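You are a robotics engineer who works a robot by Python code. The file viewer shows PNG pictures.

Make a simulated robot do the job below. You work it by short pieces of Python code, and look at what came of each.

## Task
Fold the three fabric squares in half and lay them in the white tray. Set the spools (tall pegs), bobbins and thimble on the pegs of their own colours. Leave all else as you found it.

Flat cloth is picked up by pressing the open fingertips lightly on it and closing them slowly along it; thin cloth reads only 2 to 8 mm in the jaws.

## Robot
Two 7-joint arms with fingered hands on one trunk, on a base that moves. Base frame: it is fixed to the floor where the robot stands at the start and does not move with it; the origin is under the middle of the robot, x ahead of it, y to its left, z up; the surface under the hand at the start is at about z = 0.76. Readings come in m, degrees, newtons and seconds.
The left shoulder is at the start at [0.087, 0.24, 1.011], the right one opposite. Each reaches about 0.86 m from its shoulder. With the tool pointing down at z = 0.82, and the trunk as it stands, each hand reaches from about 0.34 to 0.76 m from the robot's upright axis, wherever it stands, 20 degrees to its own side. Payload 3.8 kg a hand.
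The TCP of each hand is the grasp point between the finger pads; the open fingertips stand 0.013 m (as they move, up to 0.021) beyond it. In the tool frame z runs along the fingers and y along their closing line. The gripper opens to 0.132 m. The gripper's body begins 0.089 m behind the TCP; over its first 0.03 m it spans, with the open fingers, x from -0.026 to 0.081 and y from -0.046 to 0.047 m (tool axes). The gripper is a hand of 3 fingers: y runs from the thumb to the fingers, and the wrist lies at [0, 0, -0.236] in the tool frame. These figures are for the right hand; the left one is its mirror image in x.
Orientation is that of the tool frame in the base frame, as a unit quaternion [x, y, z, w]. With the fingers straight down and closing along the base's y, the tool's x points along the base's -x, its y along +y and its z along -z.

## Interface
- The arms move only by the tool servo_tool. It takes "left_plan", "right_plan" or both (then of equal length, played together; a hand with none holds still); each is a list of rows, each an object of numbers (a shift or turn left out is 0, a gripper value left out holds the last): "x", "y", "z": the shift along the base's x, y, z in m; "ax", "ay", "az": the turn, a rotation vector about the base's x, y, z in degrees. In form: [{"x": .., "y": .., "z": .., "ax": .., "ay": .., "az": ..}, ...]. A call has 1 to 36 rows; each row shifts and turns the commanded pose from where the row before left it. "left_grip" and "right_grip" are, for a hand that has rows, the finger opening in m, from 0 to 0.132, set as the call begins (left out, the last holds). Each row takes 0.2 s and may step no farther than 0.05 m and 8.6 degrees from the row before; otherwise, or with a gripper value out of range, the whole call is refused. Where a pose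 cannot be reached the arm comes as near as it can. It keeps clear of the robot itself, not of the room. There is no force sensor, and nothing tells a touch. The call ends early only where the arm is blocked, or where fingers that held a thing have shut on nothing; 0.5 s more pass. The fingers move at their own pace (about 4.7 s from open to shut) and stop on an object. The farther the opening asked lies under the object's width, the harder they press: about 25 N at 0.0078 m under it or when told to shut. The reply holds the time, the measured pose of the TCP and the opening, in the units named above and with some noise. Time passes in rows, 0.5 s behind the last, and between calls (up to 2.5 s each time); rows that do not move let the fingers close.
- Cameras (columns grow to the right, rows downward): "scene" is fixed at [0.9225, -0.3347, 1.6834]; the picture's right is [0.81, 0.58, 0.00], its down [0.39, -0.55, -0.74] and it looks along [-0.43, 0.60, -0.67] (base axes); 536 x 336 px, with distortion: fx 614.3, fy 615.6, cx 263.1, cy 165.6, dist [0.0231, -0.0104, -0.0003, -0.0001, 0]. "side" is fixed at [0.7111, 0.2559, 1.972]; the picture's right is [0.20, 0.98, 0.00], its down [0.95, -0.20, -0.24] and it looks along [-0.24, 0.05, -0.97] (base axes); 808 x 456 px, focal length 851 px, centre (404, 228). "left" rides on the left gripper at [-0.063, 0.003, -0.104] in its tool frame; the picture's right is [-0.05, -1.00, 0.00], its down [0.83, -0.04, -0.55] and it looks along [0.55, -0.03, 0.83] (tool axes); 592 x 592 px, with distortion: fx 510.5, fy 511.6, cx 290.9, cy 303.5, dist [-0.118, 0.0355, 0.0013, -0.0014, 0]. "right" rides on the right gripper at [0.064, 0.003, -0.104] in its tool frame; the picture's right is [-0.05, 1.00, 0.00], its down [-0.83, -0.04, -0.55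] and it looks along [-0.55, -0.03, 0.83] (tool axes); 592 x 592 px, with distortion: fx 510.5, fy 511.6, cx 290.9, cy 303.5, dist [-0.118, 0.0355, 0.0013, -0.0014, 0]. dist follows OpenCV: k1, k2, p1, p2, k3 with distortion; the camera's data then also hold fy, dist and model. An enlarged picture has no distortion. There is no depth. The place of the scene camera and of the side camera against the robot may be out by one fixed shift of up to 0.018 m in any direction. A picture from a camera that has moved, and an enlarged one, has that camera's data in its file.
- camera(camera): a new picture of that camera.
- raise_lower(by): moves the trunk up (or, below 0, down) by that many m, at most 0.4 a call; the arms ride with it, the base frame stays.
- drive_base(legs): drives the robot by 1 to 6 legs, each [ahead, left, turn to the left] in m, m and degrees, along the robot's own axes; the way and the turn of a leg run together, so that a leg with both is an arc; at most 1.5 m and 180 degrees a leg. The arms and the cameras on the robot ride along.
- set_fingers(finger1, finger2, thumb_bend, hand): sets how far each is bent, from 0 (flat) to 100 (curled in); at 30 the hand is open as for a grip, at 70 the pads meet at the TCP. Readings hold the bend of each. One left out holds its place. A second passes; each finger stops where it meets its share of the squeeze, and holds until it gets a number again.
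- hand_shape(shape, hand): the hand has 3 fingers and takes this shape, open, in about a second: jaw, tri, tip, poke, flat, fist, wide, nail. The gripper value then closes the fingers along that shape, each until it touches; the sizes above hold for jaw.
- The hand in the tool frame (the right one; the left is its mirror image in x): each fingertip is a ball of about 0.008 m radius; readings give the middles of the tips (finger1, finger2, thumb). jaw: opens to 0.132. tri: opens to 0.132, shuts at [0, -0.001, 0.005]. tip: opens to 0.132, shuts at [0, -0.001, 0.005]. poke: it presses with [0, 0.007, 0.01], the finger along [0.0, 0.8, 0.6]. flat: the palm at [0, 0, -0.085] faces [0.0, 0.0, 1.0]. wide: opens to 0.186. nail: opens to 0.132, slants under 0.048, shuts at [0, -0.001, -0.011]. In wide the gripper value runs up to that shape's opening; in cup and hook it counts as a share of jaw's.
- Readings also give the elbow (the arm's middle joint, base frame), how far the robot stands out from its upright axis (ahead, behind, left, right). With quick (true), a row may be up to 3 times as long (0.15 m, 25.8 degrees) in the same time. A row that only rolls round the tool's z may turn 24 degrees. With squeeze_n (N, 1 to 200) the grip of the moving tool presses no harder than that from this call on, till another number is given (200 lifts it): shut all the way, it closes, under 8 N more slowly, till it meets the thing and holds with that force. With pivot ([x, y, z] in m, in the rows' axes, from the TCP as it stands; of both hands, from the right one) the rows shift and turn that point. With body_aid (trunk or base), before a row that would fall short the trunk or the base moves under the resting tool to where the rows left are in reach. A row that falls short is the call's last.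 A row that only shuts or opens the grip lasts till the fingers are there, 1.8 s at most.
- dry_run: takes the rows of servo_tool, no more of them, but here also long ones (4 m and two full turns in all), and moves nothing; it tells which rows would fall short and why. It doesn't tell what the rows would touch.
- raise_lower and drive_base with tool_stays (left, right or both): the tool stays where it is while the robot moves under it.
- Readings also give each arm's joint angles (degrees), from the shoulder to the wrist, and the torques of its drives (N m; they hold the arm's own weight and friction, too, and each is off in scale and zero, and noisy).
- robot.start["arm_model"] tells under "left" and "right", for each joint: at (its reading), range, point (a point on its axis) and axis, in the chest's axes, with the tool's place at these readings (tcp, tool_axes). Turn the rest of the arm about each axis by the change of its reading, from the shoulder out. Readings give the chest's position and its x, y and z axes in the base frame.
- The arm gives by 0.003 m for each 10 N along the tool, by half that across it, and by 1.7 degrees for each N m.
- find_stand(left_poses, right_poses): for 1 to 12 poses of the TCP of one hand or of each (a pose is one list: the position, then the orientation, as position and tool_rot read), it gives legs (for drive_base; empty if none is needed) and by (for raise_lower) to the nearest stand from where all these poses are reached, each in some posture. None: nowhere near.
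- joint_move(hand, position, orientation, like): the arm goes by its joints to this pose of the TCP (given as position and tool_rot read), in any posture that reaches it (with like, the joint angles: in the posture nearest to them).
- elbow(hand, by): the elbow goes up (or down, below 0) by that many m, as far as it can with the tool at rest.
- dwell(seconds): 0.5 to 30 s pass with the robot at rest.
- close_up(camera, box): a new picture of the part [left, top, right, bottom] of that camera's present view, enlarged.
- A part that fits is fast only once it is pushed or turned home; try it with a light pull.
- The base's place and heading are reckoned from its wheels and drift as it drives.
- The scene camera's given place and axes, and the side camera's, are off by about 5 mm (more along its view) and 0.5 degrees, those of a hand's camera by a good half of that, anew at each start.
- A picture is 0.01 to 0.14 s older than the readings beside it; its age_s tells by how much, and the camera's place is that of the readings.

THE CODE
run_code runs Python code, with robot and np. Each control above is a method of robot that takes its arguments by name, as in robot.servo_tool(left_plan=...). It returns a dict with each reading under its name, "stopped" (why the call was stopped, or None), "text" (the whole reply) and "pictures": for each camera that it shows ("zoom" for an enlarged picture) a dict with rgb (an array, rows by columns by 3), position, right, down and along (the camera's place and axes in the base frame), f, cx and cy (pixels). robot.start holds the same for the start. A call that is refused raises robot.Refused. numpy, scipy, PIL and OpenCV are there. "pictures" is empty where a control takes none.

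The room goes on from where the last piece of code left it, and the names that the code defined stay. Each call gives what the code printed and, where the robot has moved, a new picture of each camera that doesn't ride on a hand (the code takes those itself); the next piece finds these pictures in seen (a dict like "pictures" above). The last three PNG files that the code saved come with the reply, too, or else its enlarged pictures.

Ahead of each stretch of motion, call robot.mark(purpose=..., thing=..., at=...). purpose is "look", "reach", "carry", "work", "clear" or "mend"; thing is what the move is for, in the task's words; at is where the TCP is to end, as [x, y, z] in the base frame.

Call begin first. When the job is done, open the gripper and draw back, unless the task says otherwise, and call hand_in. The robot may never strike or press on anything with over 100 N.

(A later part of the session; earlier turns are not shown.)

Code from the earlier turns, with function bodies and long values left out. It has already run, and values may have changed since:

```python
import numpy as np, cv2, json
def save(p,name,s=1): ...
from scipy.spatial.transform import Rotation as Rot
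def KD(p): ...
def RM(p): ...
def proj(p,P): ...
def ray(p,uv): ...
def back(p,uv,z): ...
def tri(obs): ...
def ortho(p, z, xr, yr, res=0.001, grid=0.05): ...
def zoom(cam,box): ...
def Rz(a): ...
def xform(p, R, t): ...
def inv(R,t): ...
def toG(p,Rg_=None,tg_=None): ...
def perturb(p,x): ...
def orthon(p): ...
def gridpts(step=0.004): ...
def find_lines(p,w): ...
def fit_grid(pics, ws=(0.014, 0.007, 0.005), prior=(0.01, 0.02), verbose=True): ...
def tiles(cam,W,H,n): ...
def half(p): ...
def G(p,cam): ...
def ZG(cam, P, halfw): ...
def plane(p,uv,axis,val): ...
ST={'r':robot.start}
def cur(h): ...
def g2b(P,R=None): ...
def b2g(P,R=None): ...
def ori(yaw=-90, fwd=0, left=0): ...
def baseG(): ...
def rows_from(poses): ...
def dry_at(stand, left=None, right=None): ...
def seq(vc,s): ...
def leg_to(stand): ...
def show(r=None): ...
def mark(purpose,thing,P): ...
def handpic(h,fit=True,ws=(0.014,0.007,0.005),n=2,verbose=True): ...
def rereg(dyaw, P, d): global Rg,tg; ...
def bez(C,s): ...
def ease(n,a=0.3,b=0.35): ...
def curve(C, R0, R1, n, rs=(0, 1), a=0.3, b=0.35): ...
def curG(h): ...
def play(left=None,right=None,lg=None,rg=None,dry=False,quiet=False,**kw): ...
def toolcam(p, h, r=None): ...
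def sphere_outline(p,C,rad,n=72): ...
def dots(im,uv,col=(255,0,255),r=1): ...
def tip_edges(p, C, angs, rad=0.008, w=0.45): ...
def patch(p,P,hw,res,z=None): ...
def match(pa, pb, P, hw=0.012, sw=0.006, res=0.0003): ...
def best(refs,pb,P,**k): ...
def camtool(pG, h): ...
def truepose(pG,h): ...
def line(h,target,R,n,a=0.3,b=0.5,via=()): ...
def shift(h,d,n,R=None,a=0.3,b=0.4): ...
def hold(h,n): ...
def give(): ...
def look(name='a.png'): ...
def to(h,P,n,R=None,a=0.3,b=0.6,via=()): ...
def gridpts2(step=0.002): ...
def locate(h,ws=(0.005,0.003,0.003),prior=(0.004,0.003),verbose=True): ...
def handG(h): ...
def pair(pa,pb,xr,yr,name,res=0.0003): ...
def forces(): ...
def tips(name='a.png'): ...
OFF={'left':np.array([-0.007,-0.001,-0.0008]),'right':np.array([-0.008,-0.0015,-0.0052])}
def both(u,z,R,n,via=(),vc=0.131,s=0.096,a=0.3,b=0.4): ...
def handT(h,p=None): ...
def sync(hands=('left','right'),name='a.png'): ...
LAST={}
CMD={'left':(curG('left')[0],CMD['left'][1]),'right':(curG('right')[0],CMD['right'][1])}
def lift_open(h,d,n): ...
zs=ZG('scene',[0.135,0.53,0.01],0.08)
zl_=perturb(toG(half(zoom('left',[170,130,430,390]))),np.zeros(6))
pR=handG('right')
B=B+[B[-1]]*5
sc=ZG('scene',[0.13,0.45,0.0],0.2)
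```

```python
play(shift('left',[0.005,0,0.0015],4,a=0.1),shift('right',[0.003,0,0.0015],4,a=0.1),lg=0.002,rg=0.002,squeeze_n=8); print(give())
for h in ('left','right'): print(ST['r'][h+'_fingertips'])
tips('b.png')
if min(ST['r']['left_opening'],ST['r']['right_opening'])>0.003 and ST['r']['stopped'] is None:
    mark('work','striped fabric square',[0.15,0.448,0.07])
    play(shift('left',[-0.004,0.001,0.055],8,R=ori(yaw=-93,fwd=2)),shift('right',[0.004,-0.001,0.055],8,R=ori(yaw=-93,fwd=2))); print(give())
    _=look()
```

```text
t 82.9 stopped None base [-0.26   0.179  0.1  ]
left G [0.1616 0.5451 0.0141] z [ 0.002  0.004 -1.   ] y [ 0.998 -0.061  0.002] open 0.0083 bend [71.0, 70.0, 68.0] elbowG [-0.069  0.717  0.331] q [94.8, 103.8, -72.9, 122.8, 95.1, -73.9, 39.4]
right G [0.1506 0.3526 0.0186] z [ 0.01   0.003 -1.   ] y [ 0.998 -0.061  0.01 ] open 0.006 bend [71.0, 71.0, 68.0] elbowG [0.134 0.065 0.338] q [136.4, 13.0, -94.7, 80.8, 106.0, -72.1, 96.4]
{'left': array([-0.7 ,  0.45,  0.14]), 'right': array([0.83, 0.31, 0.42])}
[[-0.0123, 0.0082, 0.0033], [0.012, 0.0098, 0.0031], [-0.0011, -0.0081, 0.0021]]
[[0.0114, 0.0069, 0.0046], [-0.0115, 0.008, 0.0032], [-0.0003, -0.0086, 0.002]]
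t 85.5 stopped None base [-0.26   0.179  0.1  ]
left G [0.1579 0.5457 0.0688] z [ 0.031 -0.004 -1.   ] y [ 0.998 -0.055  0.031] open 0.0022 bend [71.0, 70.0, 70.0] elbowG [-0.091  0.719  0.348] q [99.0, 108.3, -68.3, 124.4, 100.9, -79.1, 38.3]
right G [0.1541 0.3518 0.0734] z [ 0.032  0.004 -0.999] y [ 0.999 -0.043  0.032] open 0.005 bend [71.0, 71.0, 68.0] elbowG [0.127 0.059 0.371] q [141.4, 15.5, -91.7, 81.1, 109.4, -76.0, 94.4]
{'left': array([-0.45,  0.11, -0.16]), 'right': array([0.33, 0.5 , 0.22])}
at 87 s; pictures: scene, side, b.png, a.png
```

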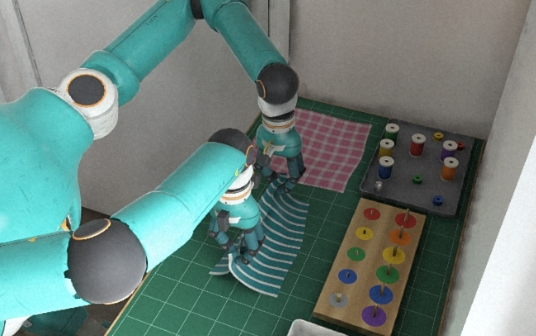

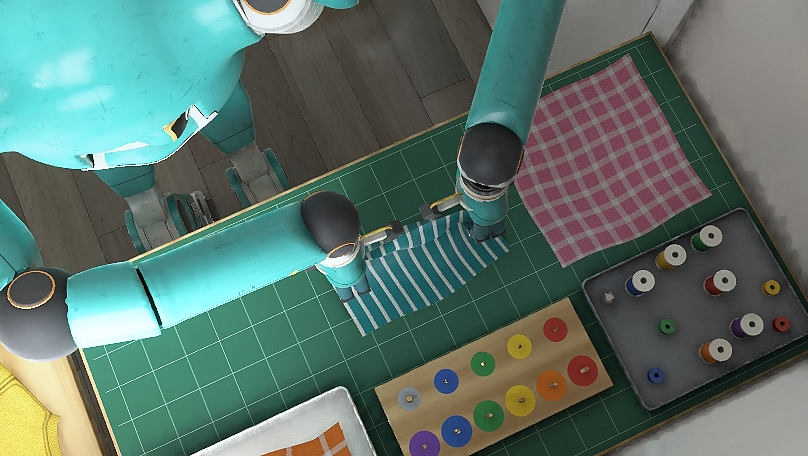

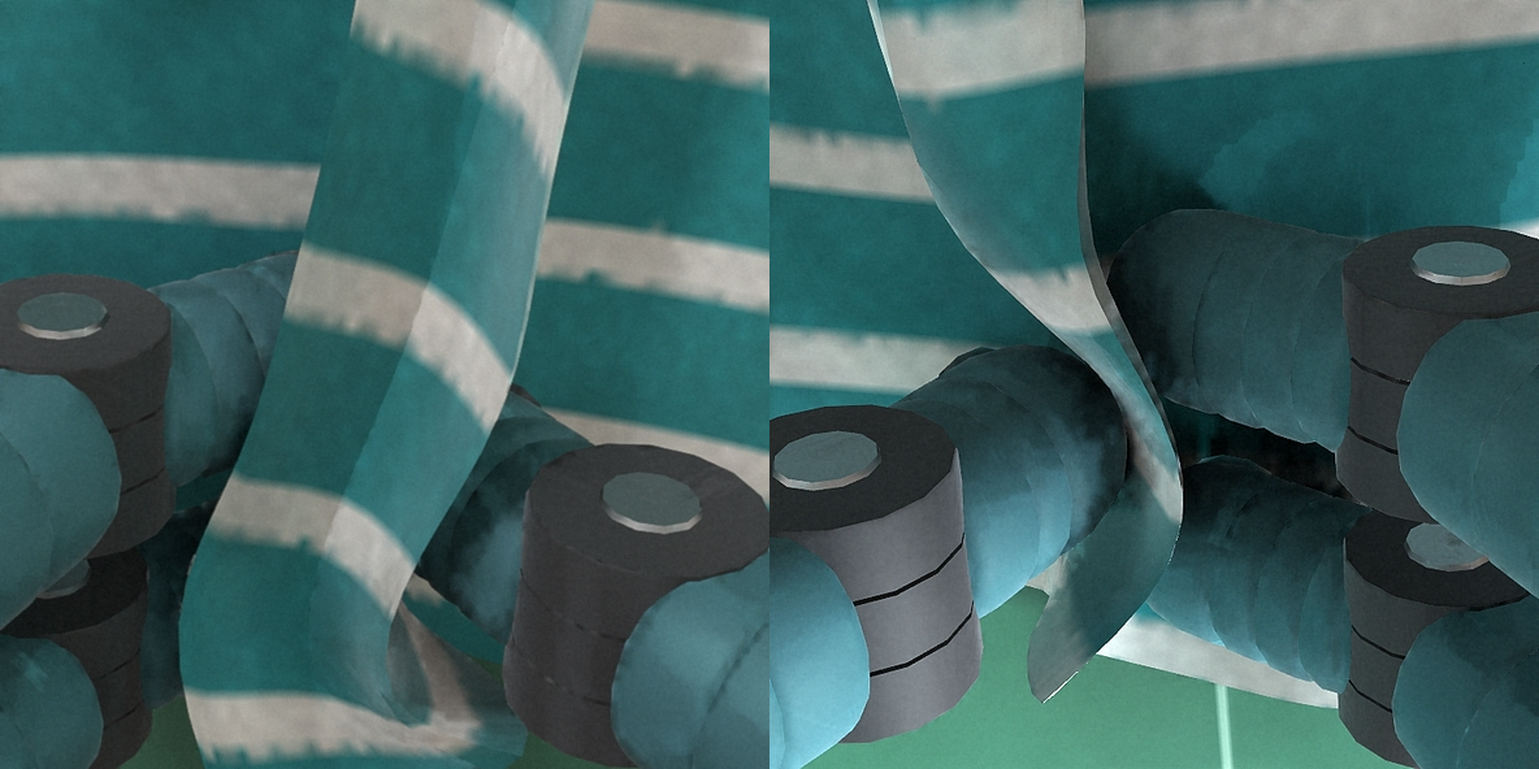

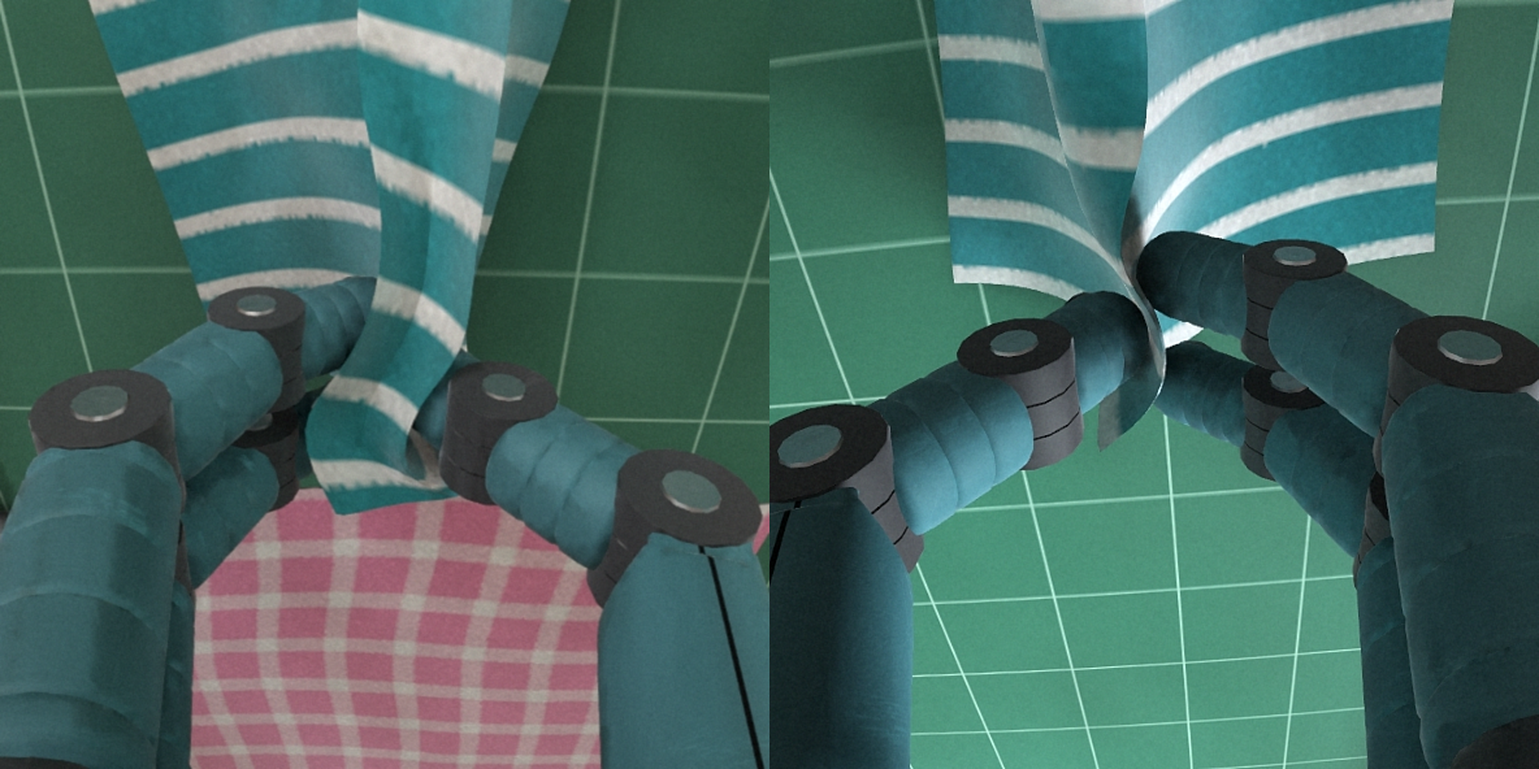

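```python
for h in ('left','right'): print(ST['r'][h+'_fingertips'])
tips('a.png'); save(ZG('scene',[0.15,0.53,0.05],0.08),'b.png',2); save(ZG('scene',[0.15,0.42,0.03],0.18),'c.png',2)
```

```text
[[-0.0121, 0.0059, 0.0038], [0.012, 0.0073, 0.0038], [0.0004, -0.0074, 0.0024]]
[[0.0114, 0.0069, 0.0046], [-0.0122, 0.0069, 0.0043], [-0.0003, -0.0086, 0.002]]
at 87 s; pictures: a.png, b.png, c.png
```

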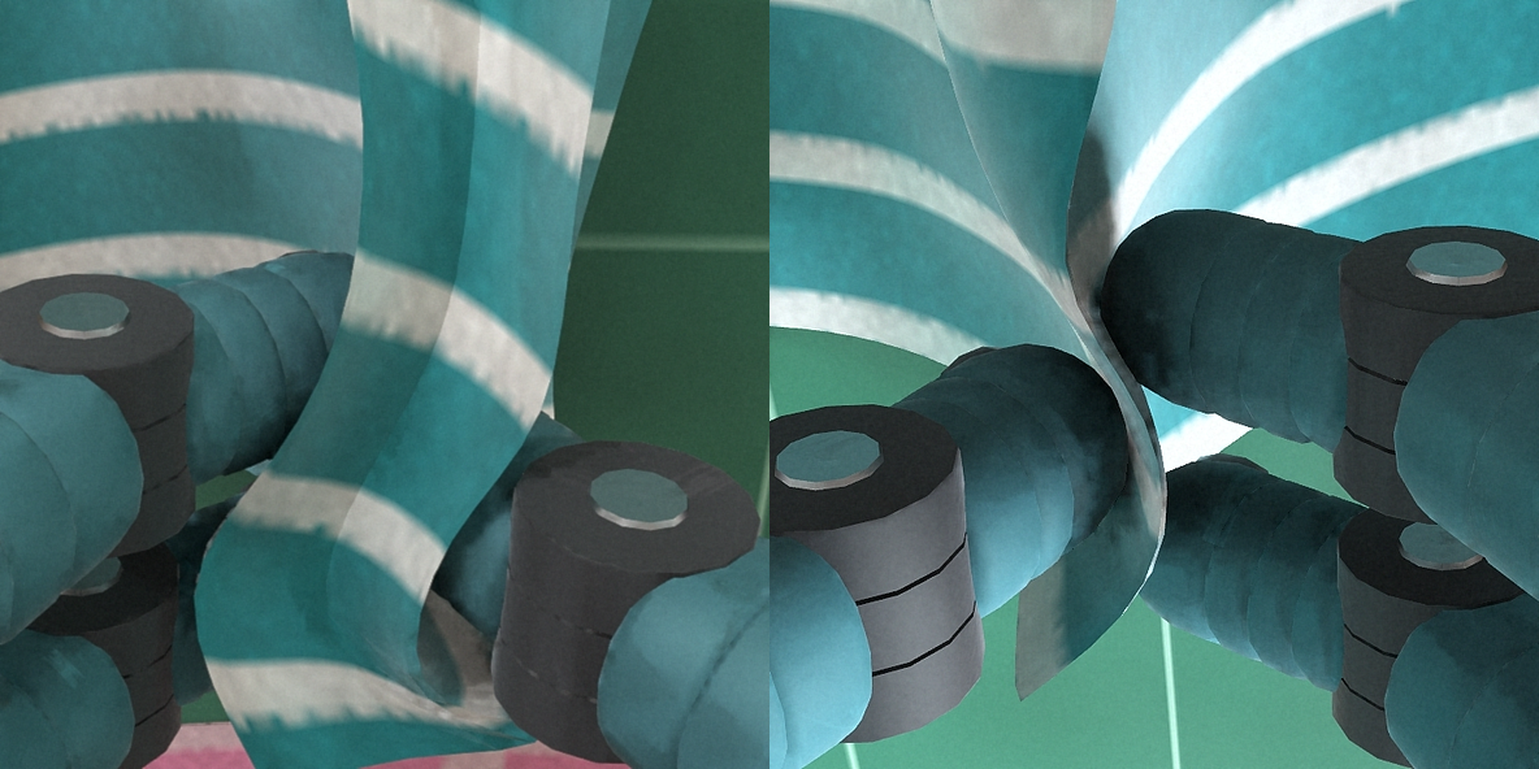

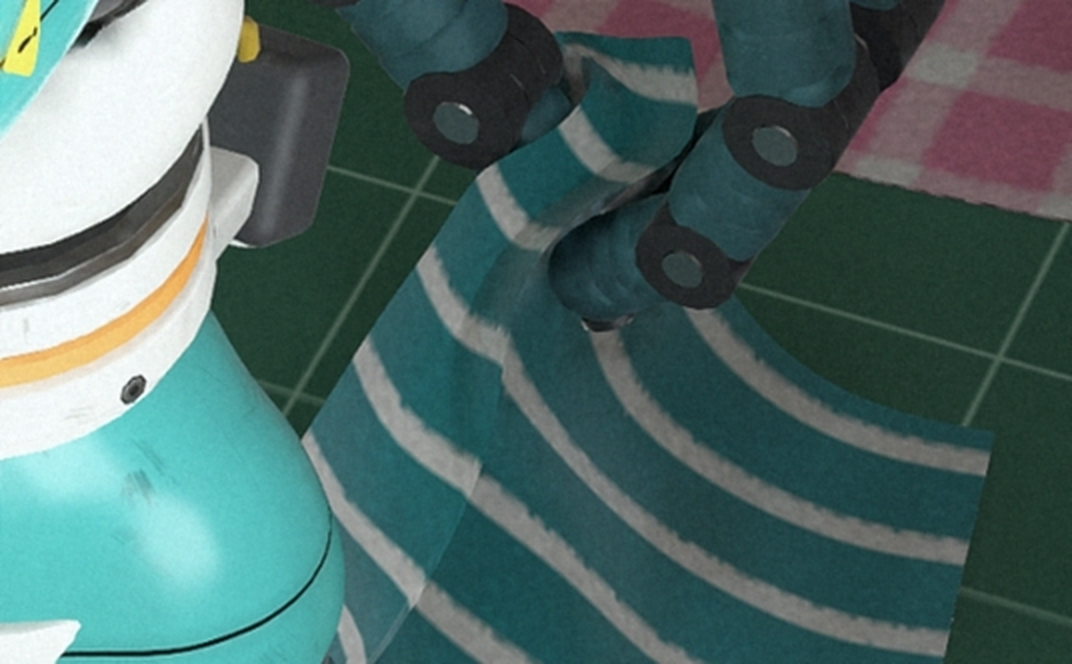

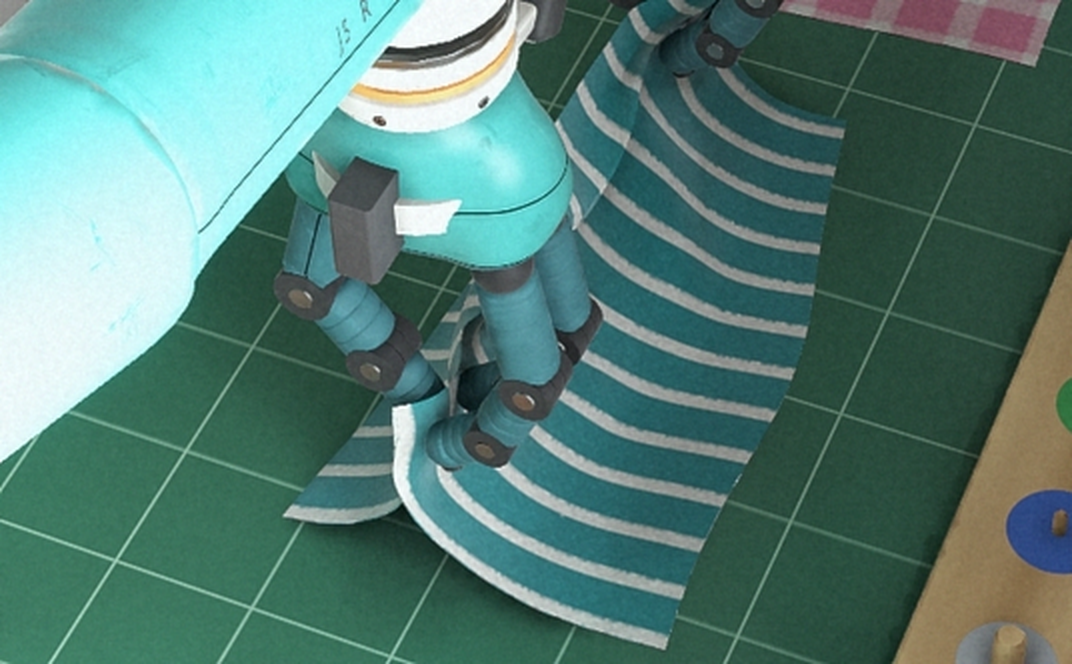

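```python
def join(*segs):
    out=list(segs[0])
    for s in segs[1:]: out+=s[1:]
    return out
def spline(h,pts,Rs,n,a=0.2,b=0.25):
    # smooth path through true G points; Rs: (share of the way, rotation) keys
    from scipy.interpolate import PchipInterpolator
    from scipy.spatial.transform import Slerp
    P=np.array([CMD[h][0]]+[np.array(p,float)-OFF[h] for p in pts]); d=np.r_[0,np.cumsum(np.linalg.norm(np.diff(P,axis=0),axis=1))]
    f=PchipInterpolator(d,P); ts=np.linspace(0,d[-1],400); Q=f(ts); L=np.r_[0,np.cumsum(np.linalg.norm(np.diff(Q,axis=0),axis=1))]
    sl=Slerp([0]+[k for k,_ in Rs],Rot.concatenate([CMD[h][1]]+[R for _,R in Rs]))
    return [(f(np.interp(s*L[-1],L,ts)),sl(min(s,Rs[-1][0]))) for s in ease(n,a,b)]
OFF={'left':np.array([-0.0065,-0.001,-0.0008]),'right':np.array([-0.0065,-0.0015,-0.006])}
print(CMD['left'][0]+OFF['left'],CMD['right'][0]+OFF['right'])
s=0.0985; vc=0.131
def two(pts,du=0.0): return [[u-du,v+s,z] for u,v,z in pts],[[u,v-s,z] for u,v,z in pts]
pl_,pr_=two([(0.152,0.43,0.135),(0.17,0.32,0.165),(0.21,0.17,0.16),(0.25,vc,0.135)])
pl_[1][0]-=0.004; pl_[2][0]-=0.008; pl_[3][0]-=0.010
A=spline('left',pl_,[(1,ori(fwd=8))],22); B=spline('right',pr_,[(1,ori(fwd=8))],22)
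print([round(float(np.linalg.norm(a[0]+OFF['left']-b[0]-OFF['right'])),4) for a,b in zip(A,B)])
mark('carry','striped fabric square',[0.40,vc,0.028])
play(A,B); print(give())
_=look(); save(ZG('side',[0.22,0.13,0.1],0.2),'c.png',1.5); save(ZG('scene',[0.24,0.22,0.08],0.12),'b.png',2)
```

```text
[0.1518 0.5446 0.0682] [0.1473 0.3498 0.0672]
[0.1949, 0.1949, 0.195, 0.1953, 0.1959, 0.1963, 0.1963, 0.1964, 0.1965, 0.1967, 0.1969, 0.197, 0.1972, 0.1973, 0.1975, 0.1976, 0.1977, 0.1977, 0.1975, 0.1974, 0.1973, 0.1973, 0.1973]
t 91.4 stopped None base [-0.26   0.179  0.1  ]
left G [0.2459 0.2307 0.1359] z [ 0.137 -0.006 -0.991] y [ 0.991 -0.008  0.137] open 0.0022 bend [71.0, 71.0, 70.0] elbowG [0.139 0.519 0.331] q [123.7, 52.1, -69.4, 104.4, 93.8, -94.9, 79.8]
right G [0.2568 0.0346 0.141 ] z [ 0.137 -0.002 -0.991] y [0.99  0.011 0.137] open 0.005 bend [71.0, 71.0, 68.0] elbowG [ 0.084 -0.227  0.396] q [138.3, 68.8, -92.3, 109.1, 103.2, -81.2, 67.7]
{'left': array([-0.57,  0.16,  0.1 ]), 'right': array([0.3 , 0.59, 0.  ])}
at 92 s; pictures: scene, side, a.png, c.png, b.png
```

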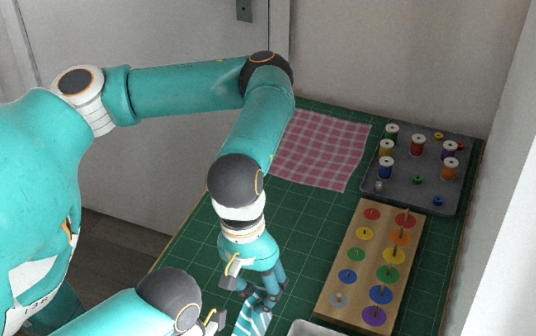

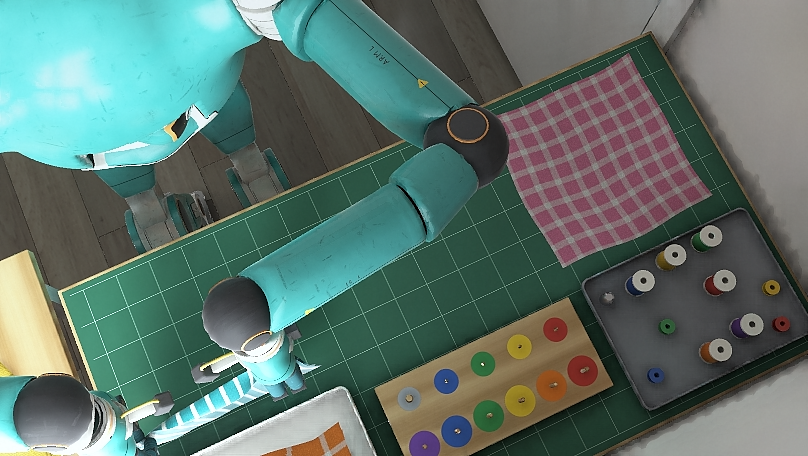

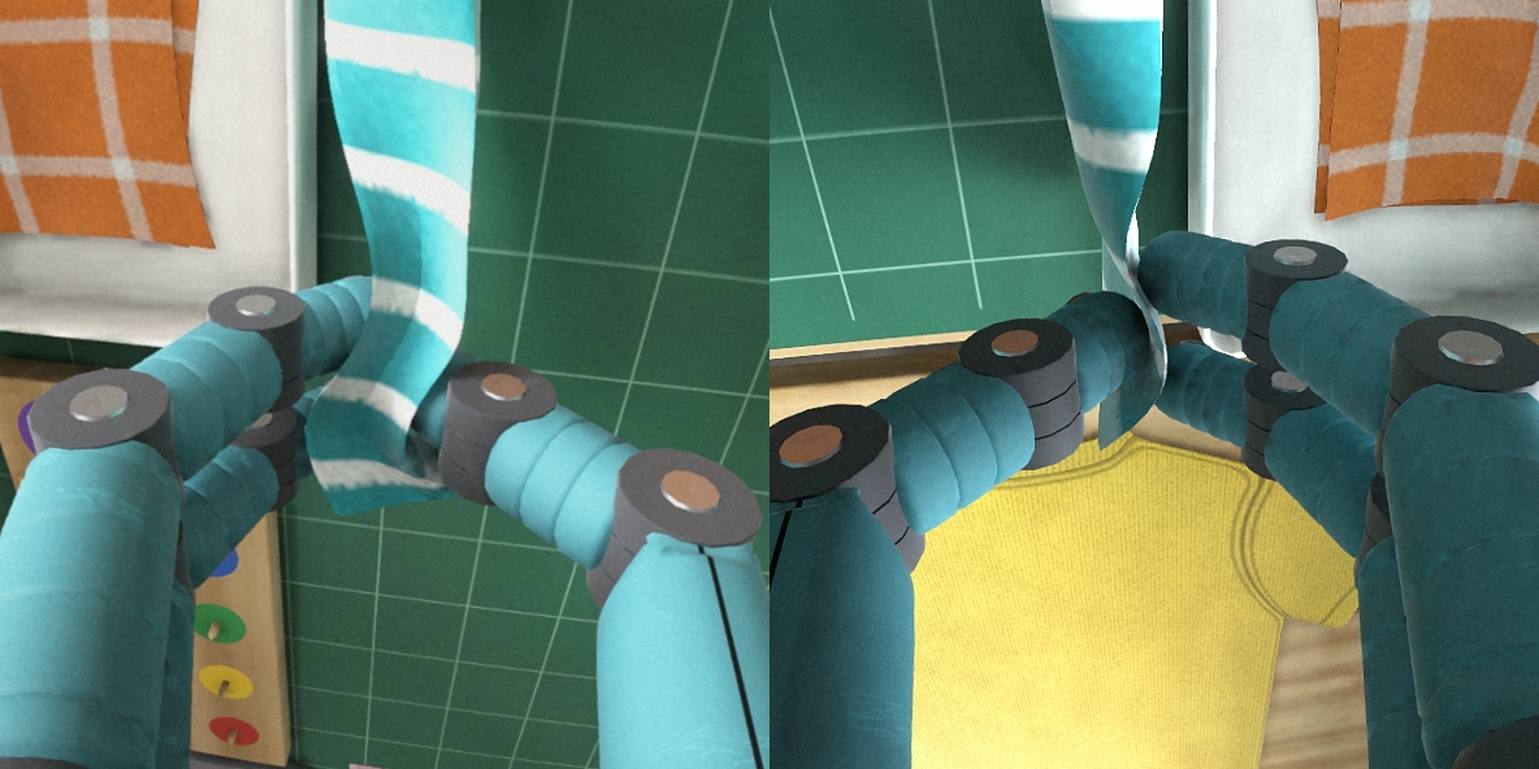

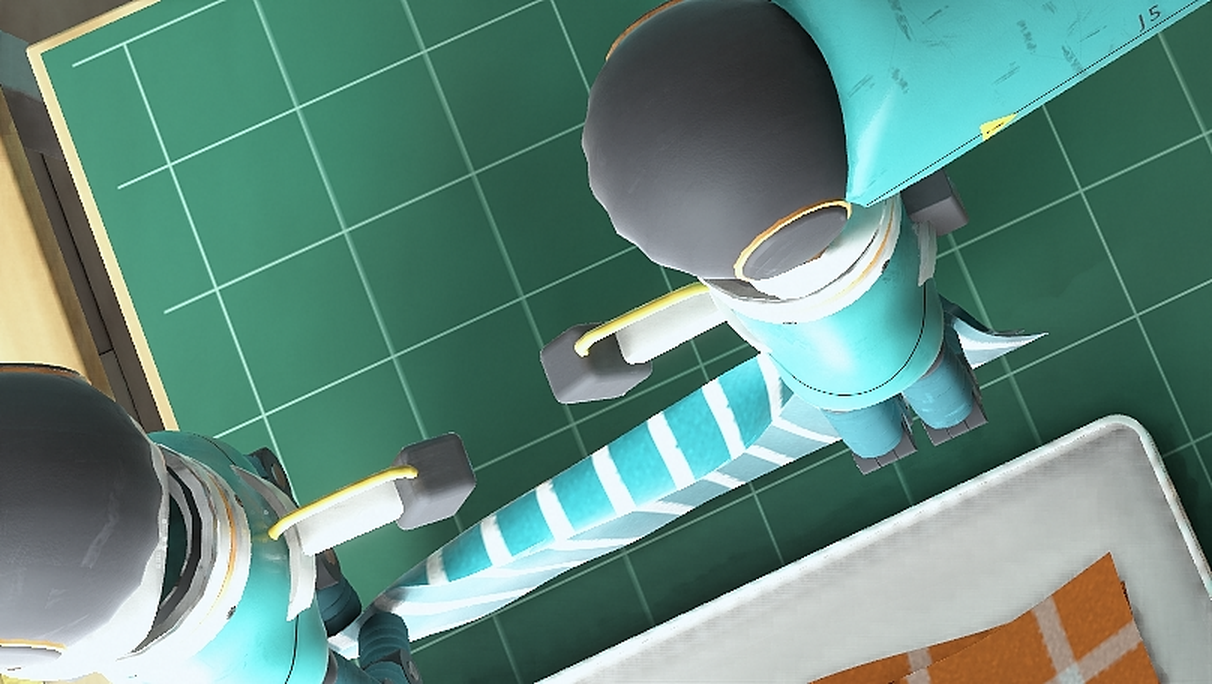

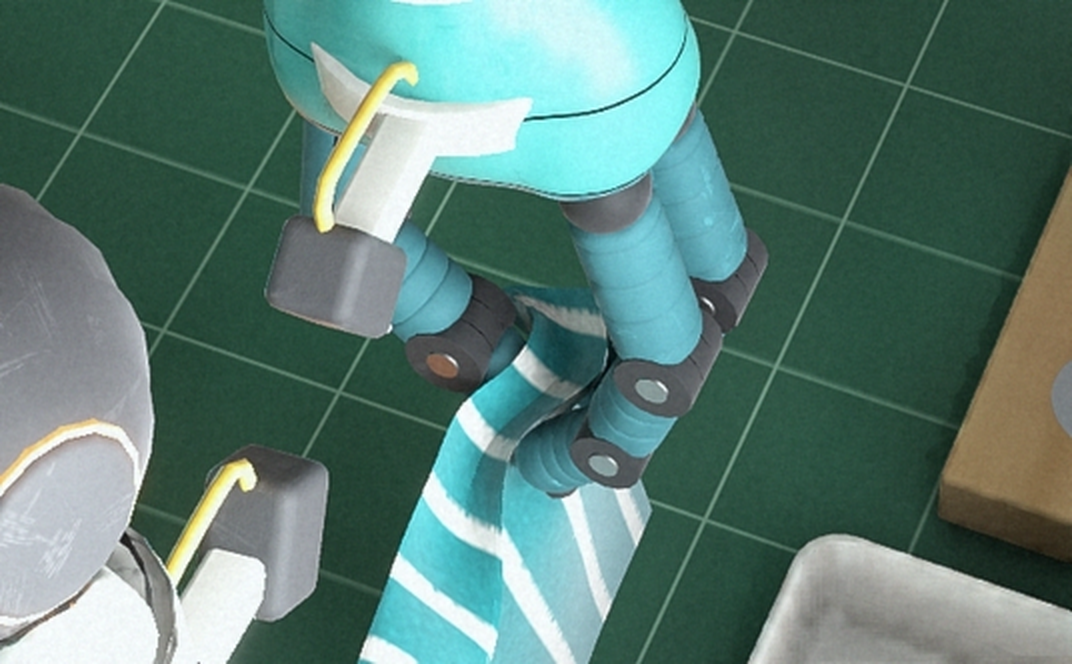

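```python
pl_,pr_=two([(0.288,vc,0.088),(0.328,vc,0.068),(0.358,vc,0.060)],du=0.011)
play(spline('left',pl_,[(1,ori(fwd=12))],11,b=0.3),spline('right',pr_,[(1,ori(fwd=12))],11,b=0.3)); print(give())
_=look(); save(ZG('side',[0.3,0.17,0.03],0.2),'c.png',1.5)
```

```text
t 94.3 stopped None base [-0.26   0.179  0.1  ]
left G [0.3527 0.2303 0.0611] z [ 0.208 -0.003 -0.978] y [ 0.978 -0.002  0.208] open 0.0022 bend [71.0, 71.0, 70.0] elbowG [0.153 0.489 0.285] q [117.2, 44.7, -73.8, 84.2, 81.4, -86.1, 65.6]
right G [0.3649 0.035  0.0661] z [ 0.209 -0.    -0.978] y [0.978 0.007 0.209] open 0.005 bend [71.0, 71.0, 68.0] elbowG [ 0.123 -0.189  0.349] q [128.6, 58.6, -95.0, 88.7, 94.5, -72.0, 57.3]
{'left': array([-0.8 , -0.17,  0.3 ]), 'right': array([0.36, 0.99, 0.1 ])}
at 94 s; pictures: scene, side, a.png, c.png
```

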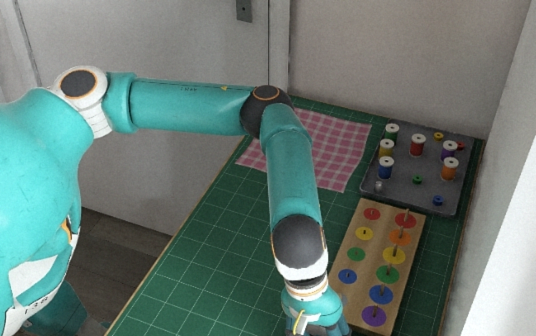

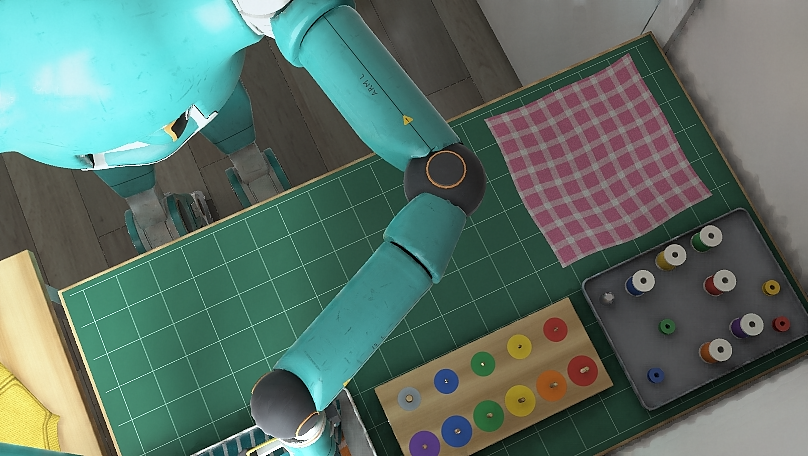

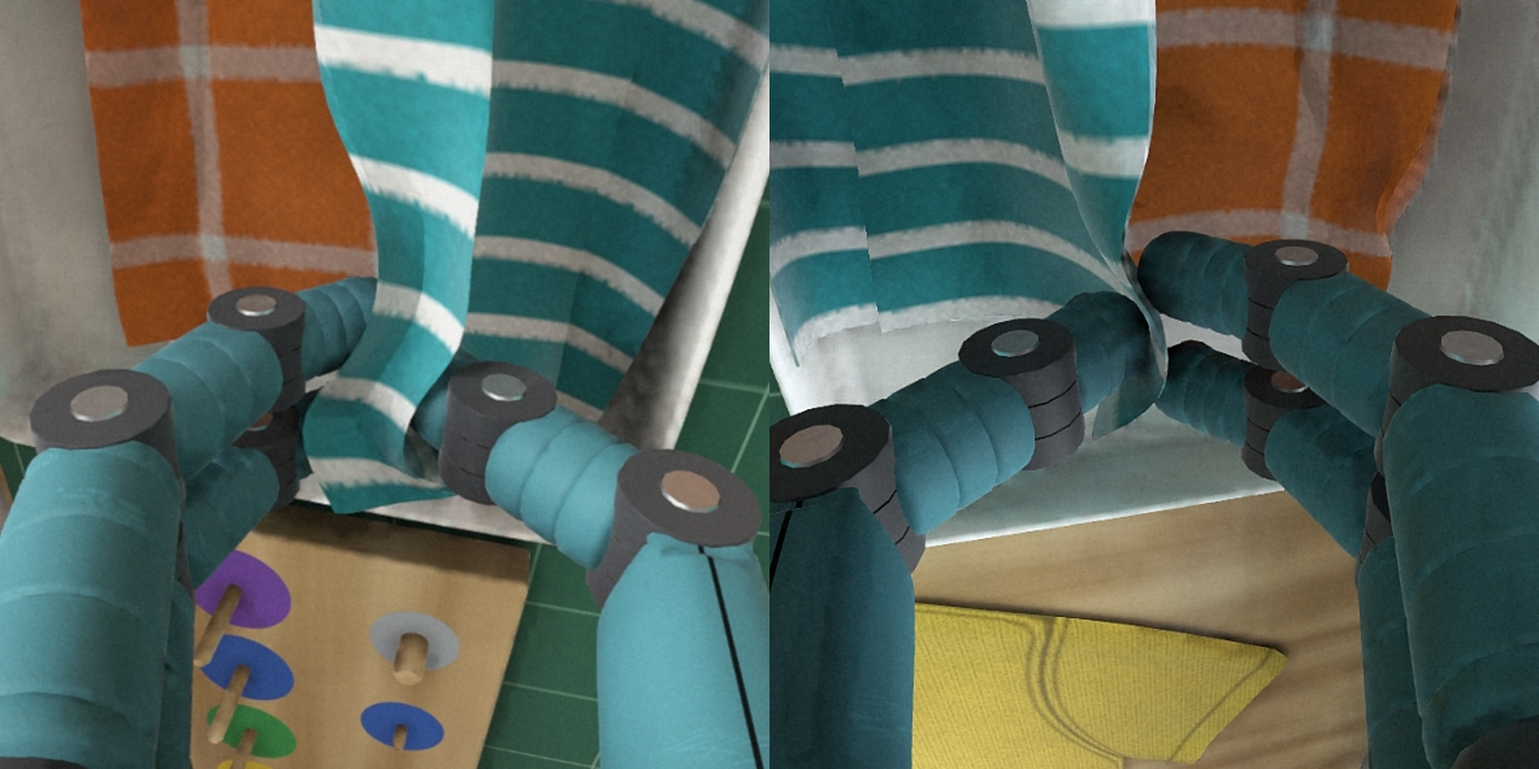

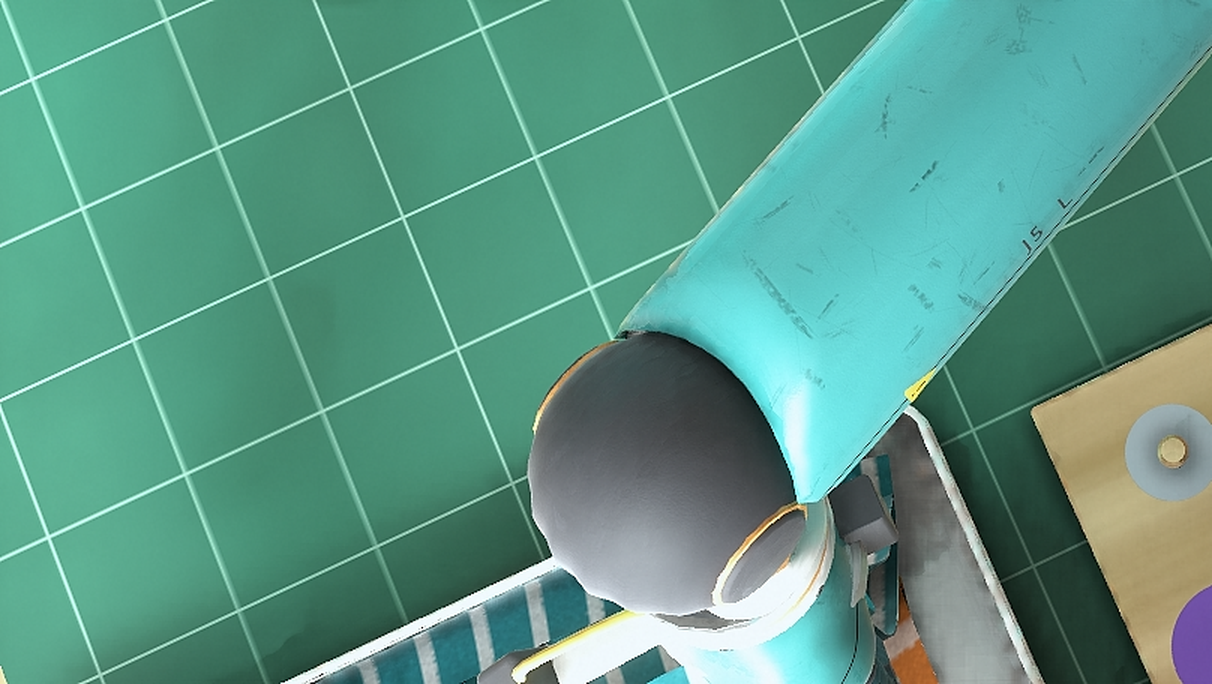

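```python
pl4=handT('left'); pr4=handT('right')
save(np.hstack([ortho(pl4,0.006,(0.25,0.46),(0.14,0.30),0.0003,0.02),ortho(pr4,0.006,(0.25,0.46),(-0.04,0.12),0.0003,0.02)]),'a.png',1.4)
a=zoom('left',[340,100,560,380]); b=zoom('right',[0,80,220,300]); save(np.hstack([a['rgb'],b['rgb']]),'b.png',1.3)
save(ZG('side',[0.31,0.2,0.01],0.1),'c.png',1.5)
```

```text
at 94 s; pictures: a.png, b.png, c.png
```

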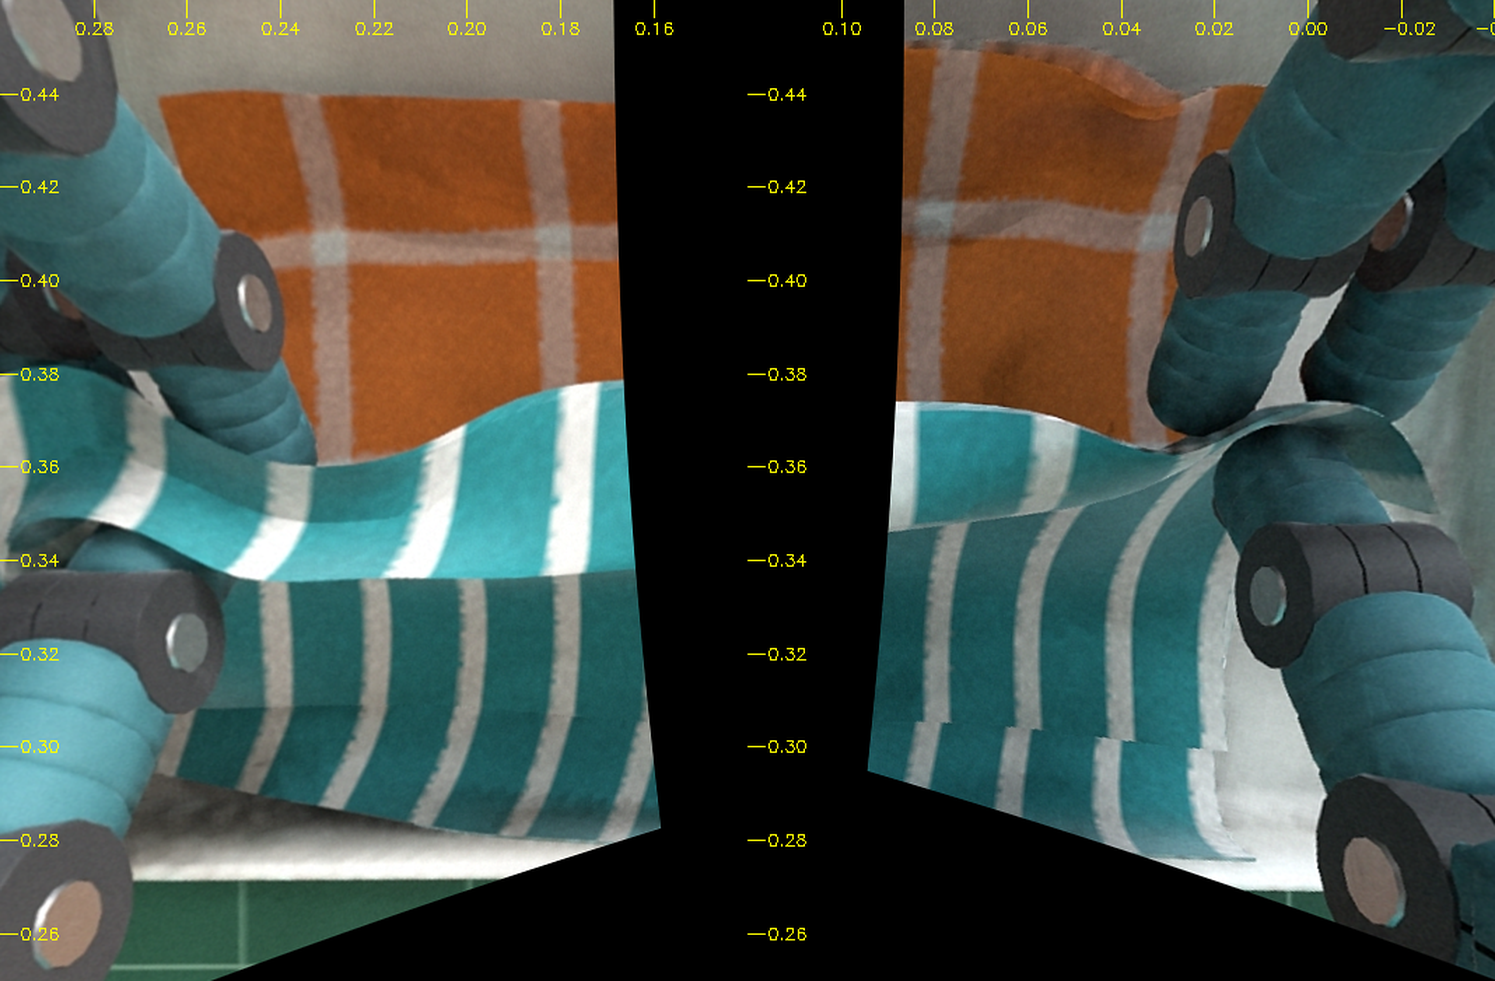

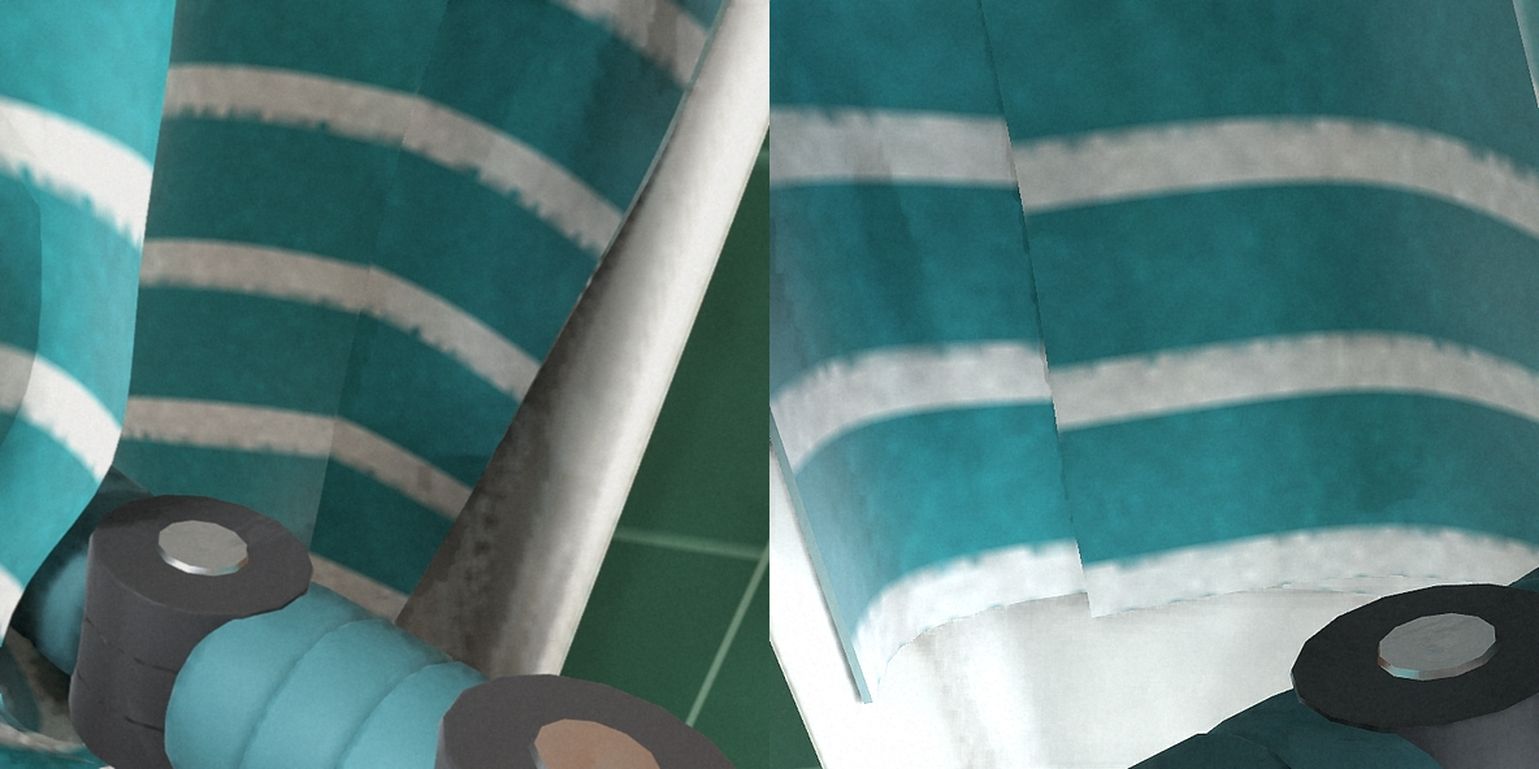

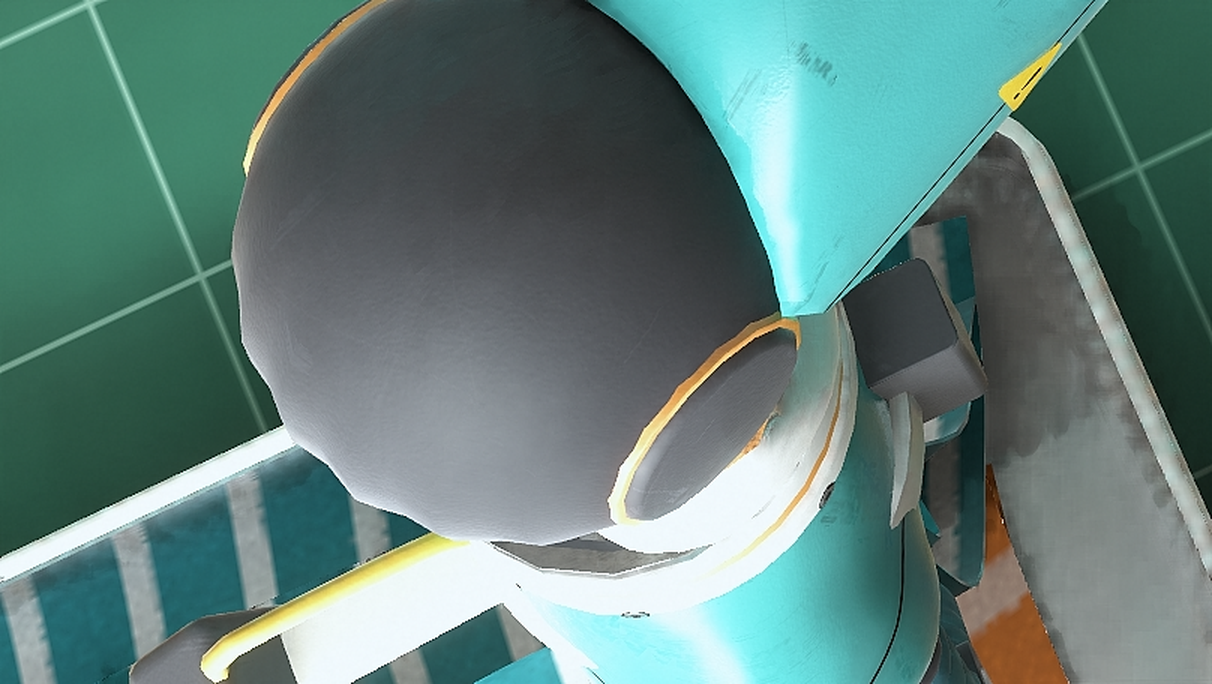

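```python
mark('work','striped fabric square',[0.306,vc,0.093])
A=spline('left',[[0.338,vc+s-0.0005,0.078],[0.322,vc+s-0.0005,0.087],[0.306,vc+s-0.0005,0.084]],[(1,ori(fwd=15))],12,b=0.3)
B=spline('right',[[0.350,vc-s+0.0005,0.094],[0.330,vc-s+0.0005,0.106],[0.308,vc-s+0.0005,0.102]],[(1,ori(fwd=15))],12,b=0.3)
print([round(float(np.linalg.norm(a[0]+OFF['left']-b[0]-OFF['right'])),4) for a,b in zip(A,B)])
play(A,B); print(give())
_=look()
pl4=handT('left'); pr4=handT('right')
save(np.hstack([ortho(pl4,0.006,(0.25,0.46),(0.14,0.30),0.0003,0.02),ortho(pr4,0.006,(0.25,0.46),(-0.04,0.12),0.0003,0.02)]),'b.png',1.3)
save(ZG('side',[0.3,0.19,0.04],0.13),'c.png',1.5)
```

```text
[0.1973, 0.1972, 0.197, 0.1969, 0.1968, 0.197, 0.1971, 0.1971, 0.1971, 0.197, 0.1969, 0.1969, 0.1968]
t 97.0 stopped None base [-0.26   0.179  0.1  ]
left G [0.3117 0.2297 0.0852] z [ 0.261 -0.003 -0.965] y [ 0.965 -0.002  0.261] open 0.0022 bend [71.0, 71.0, 70.0] elbowG [0.145 0.51  0.303] q [119.1, 49.3, -73.8, 97.9, 81.0, -87.4, 75.3]
right G [0.3147 0.0349 0.1081] z [ 0.254  0.    -0.967] y [0.967 0.006 0.254] open 0.005 bend [71.0, 71.0, 68.0] elbowG [ 0.099 -0.218  0.377] q [133.5, 65.6, -93.9, 103.7, 93.2, -74.5, 66.4]
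{'left': array([-0.79, -0.26,  0.4 ]), 'right': array([0.15, 0.38, 0.1 ])}
at 97 s; pictures: scene, side, a.png, b.png, c.png
```

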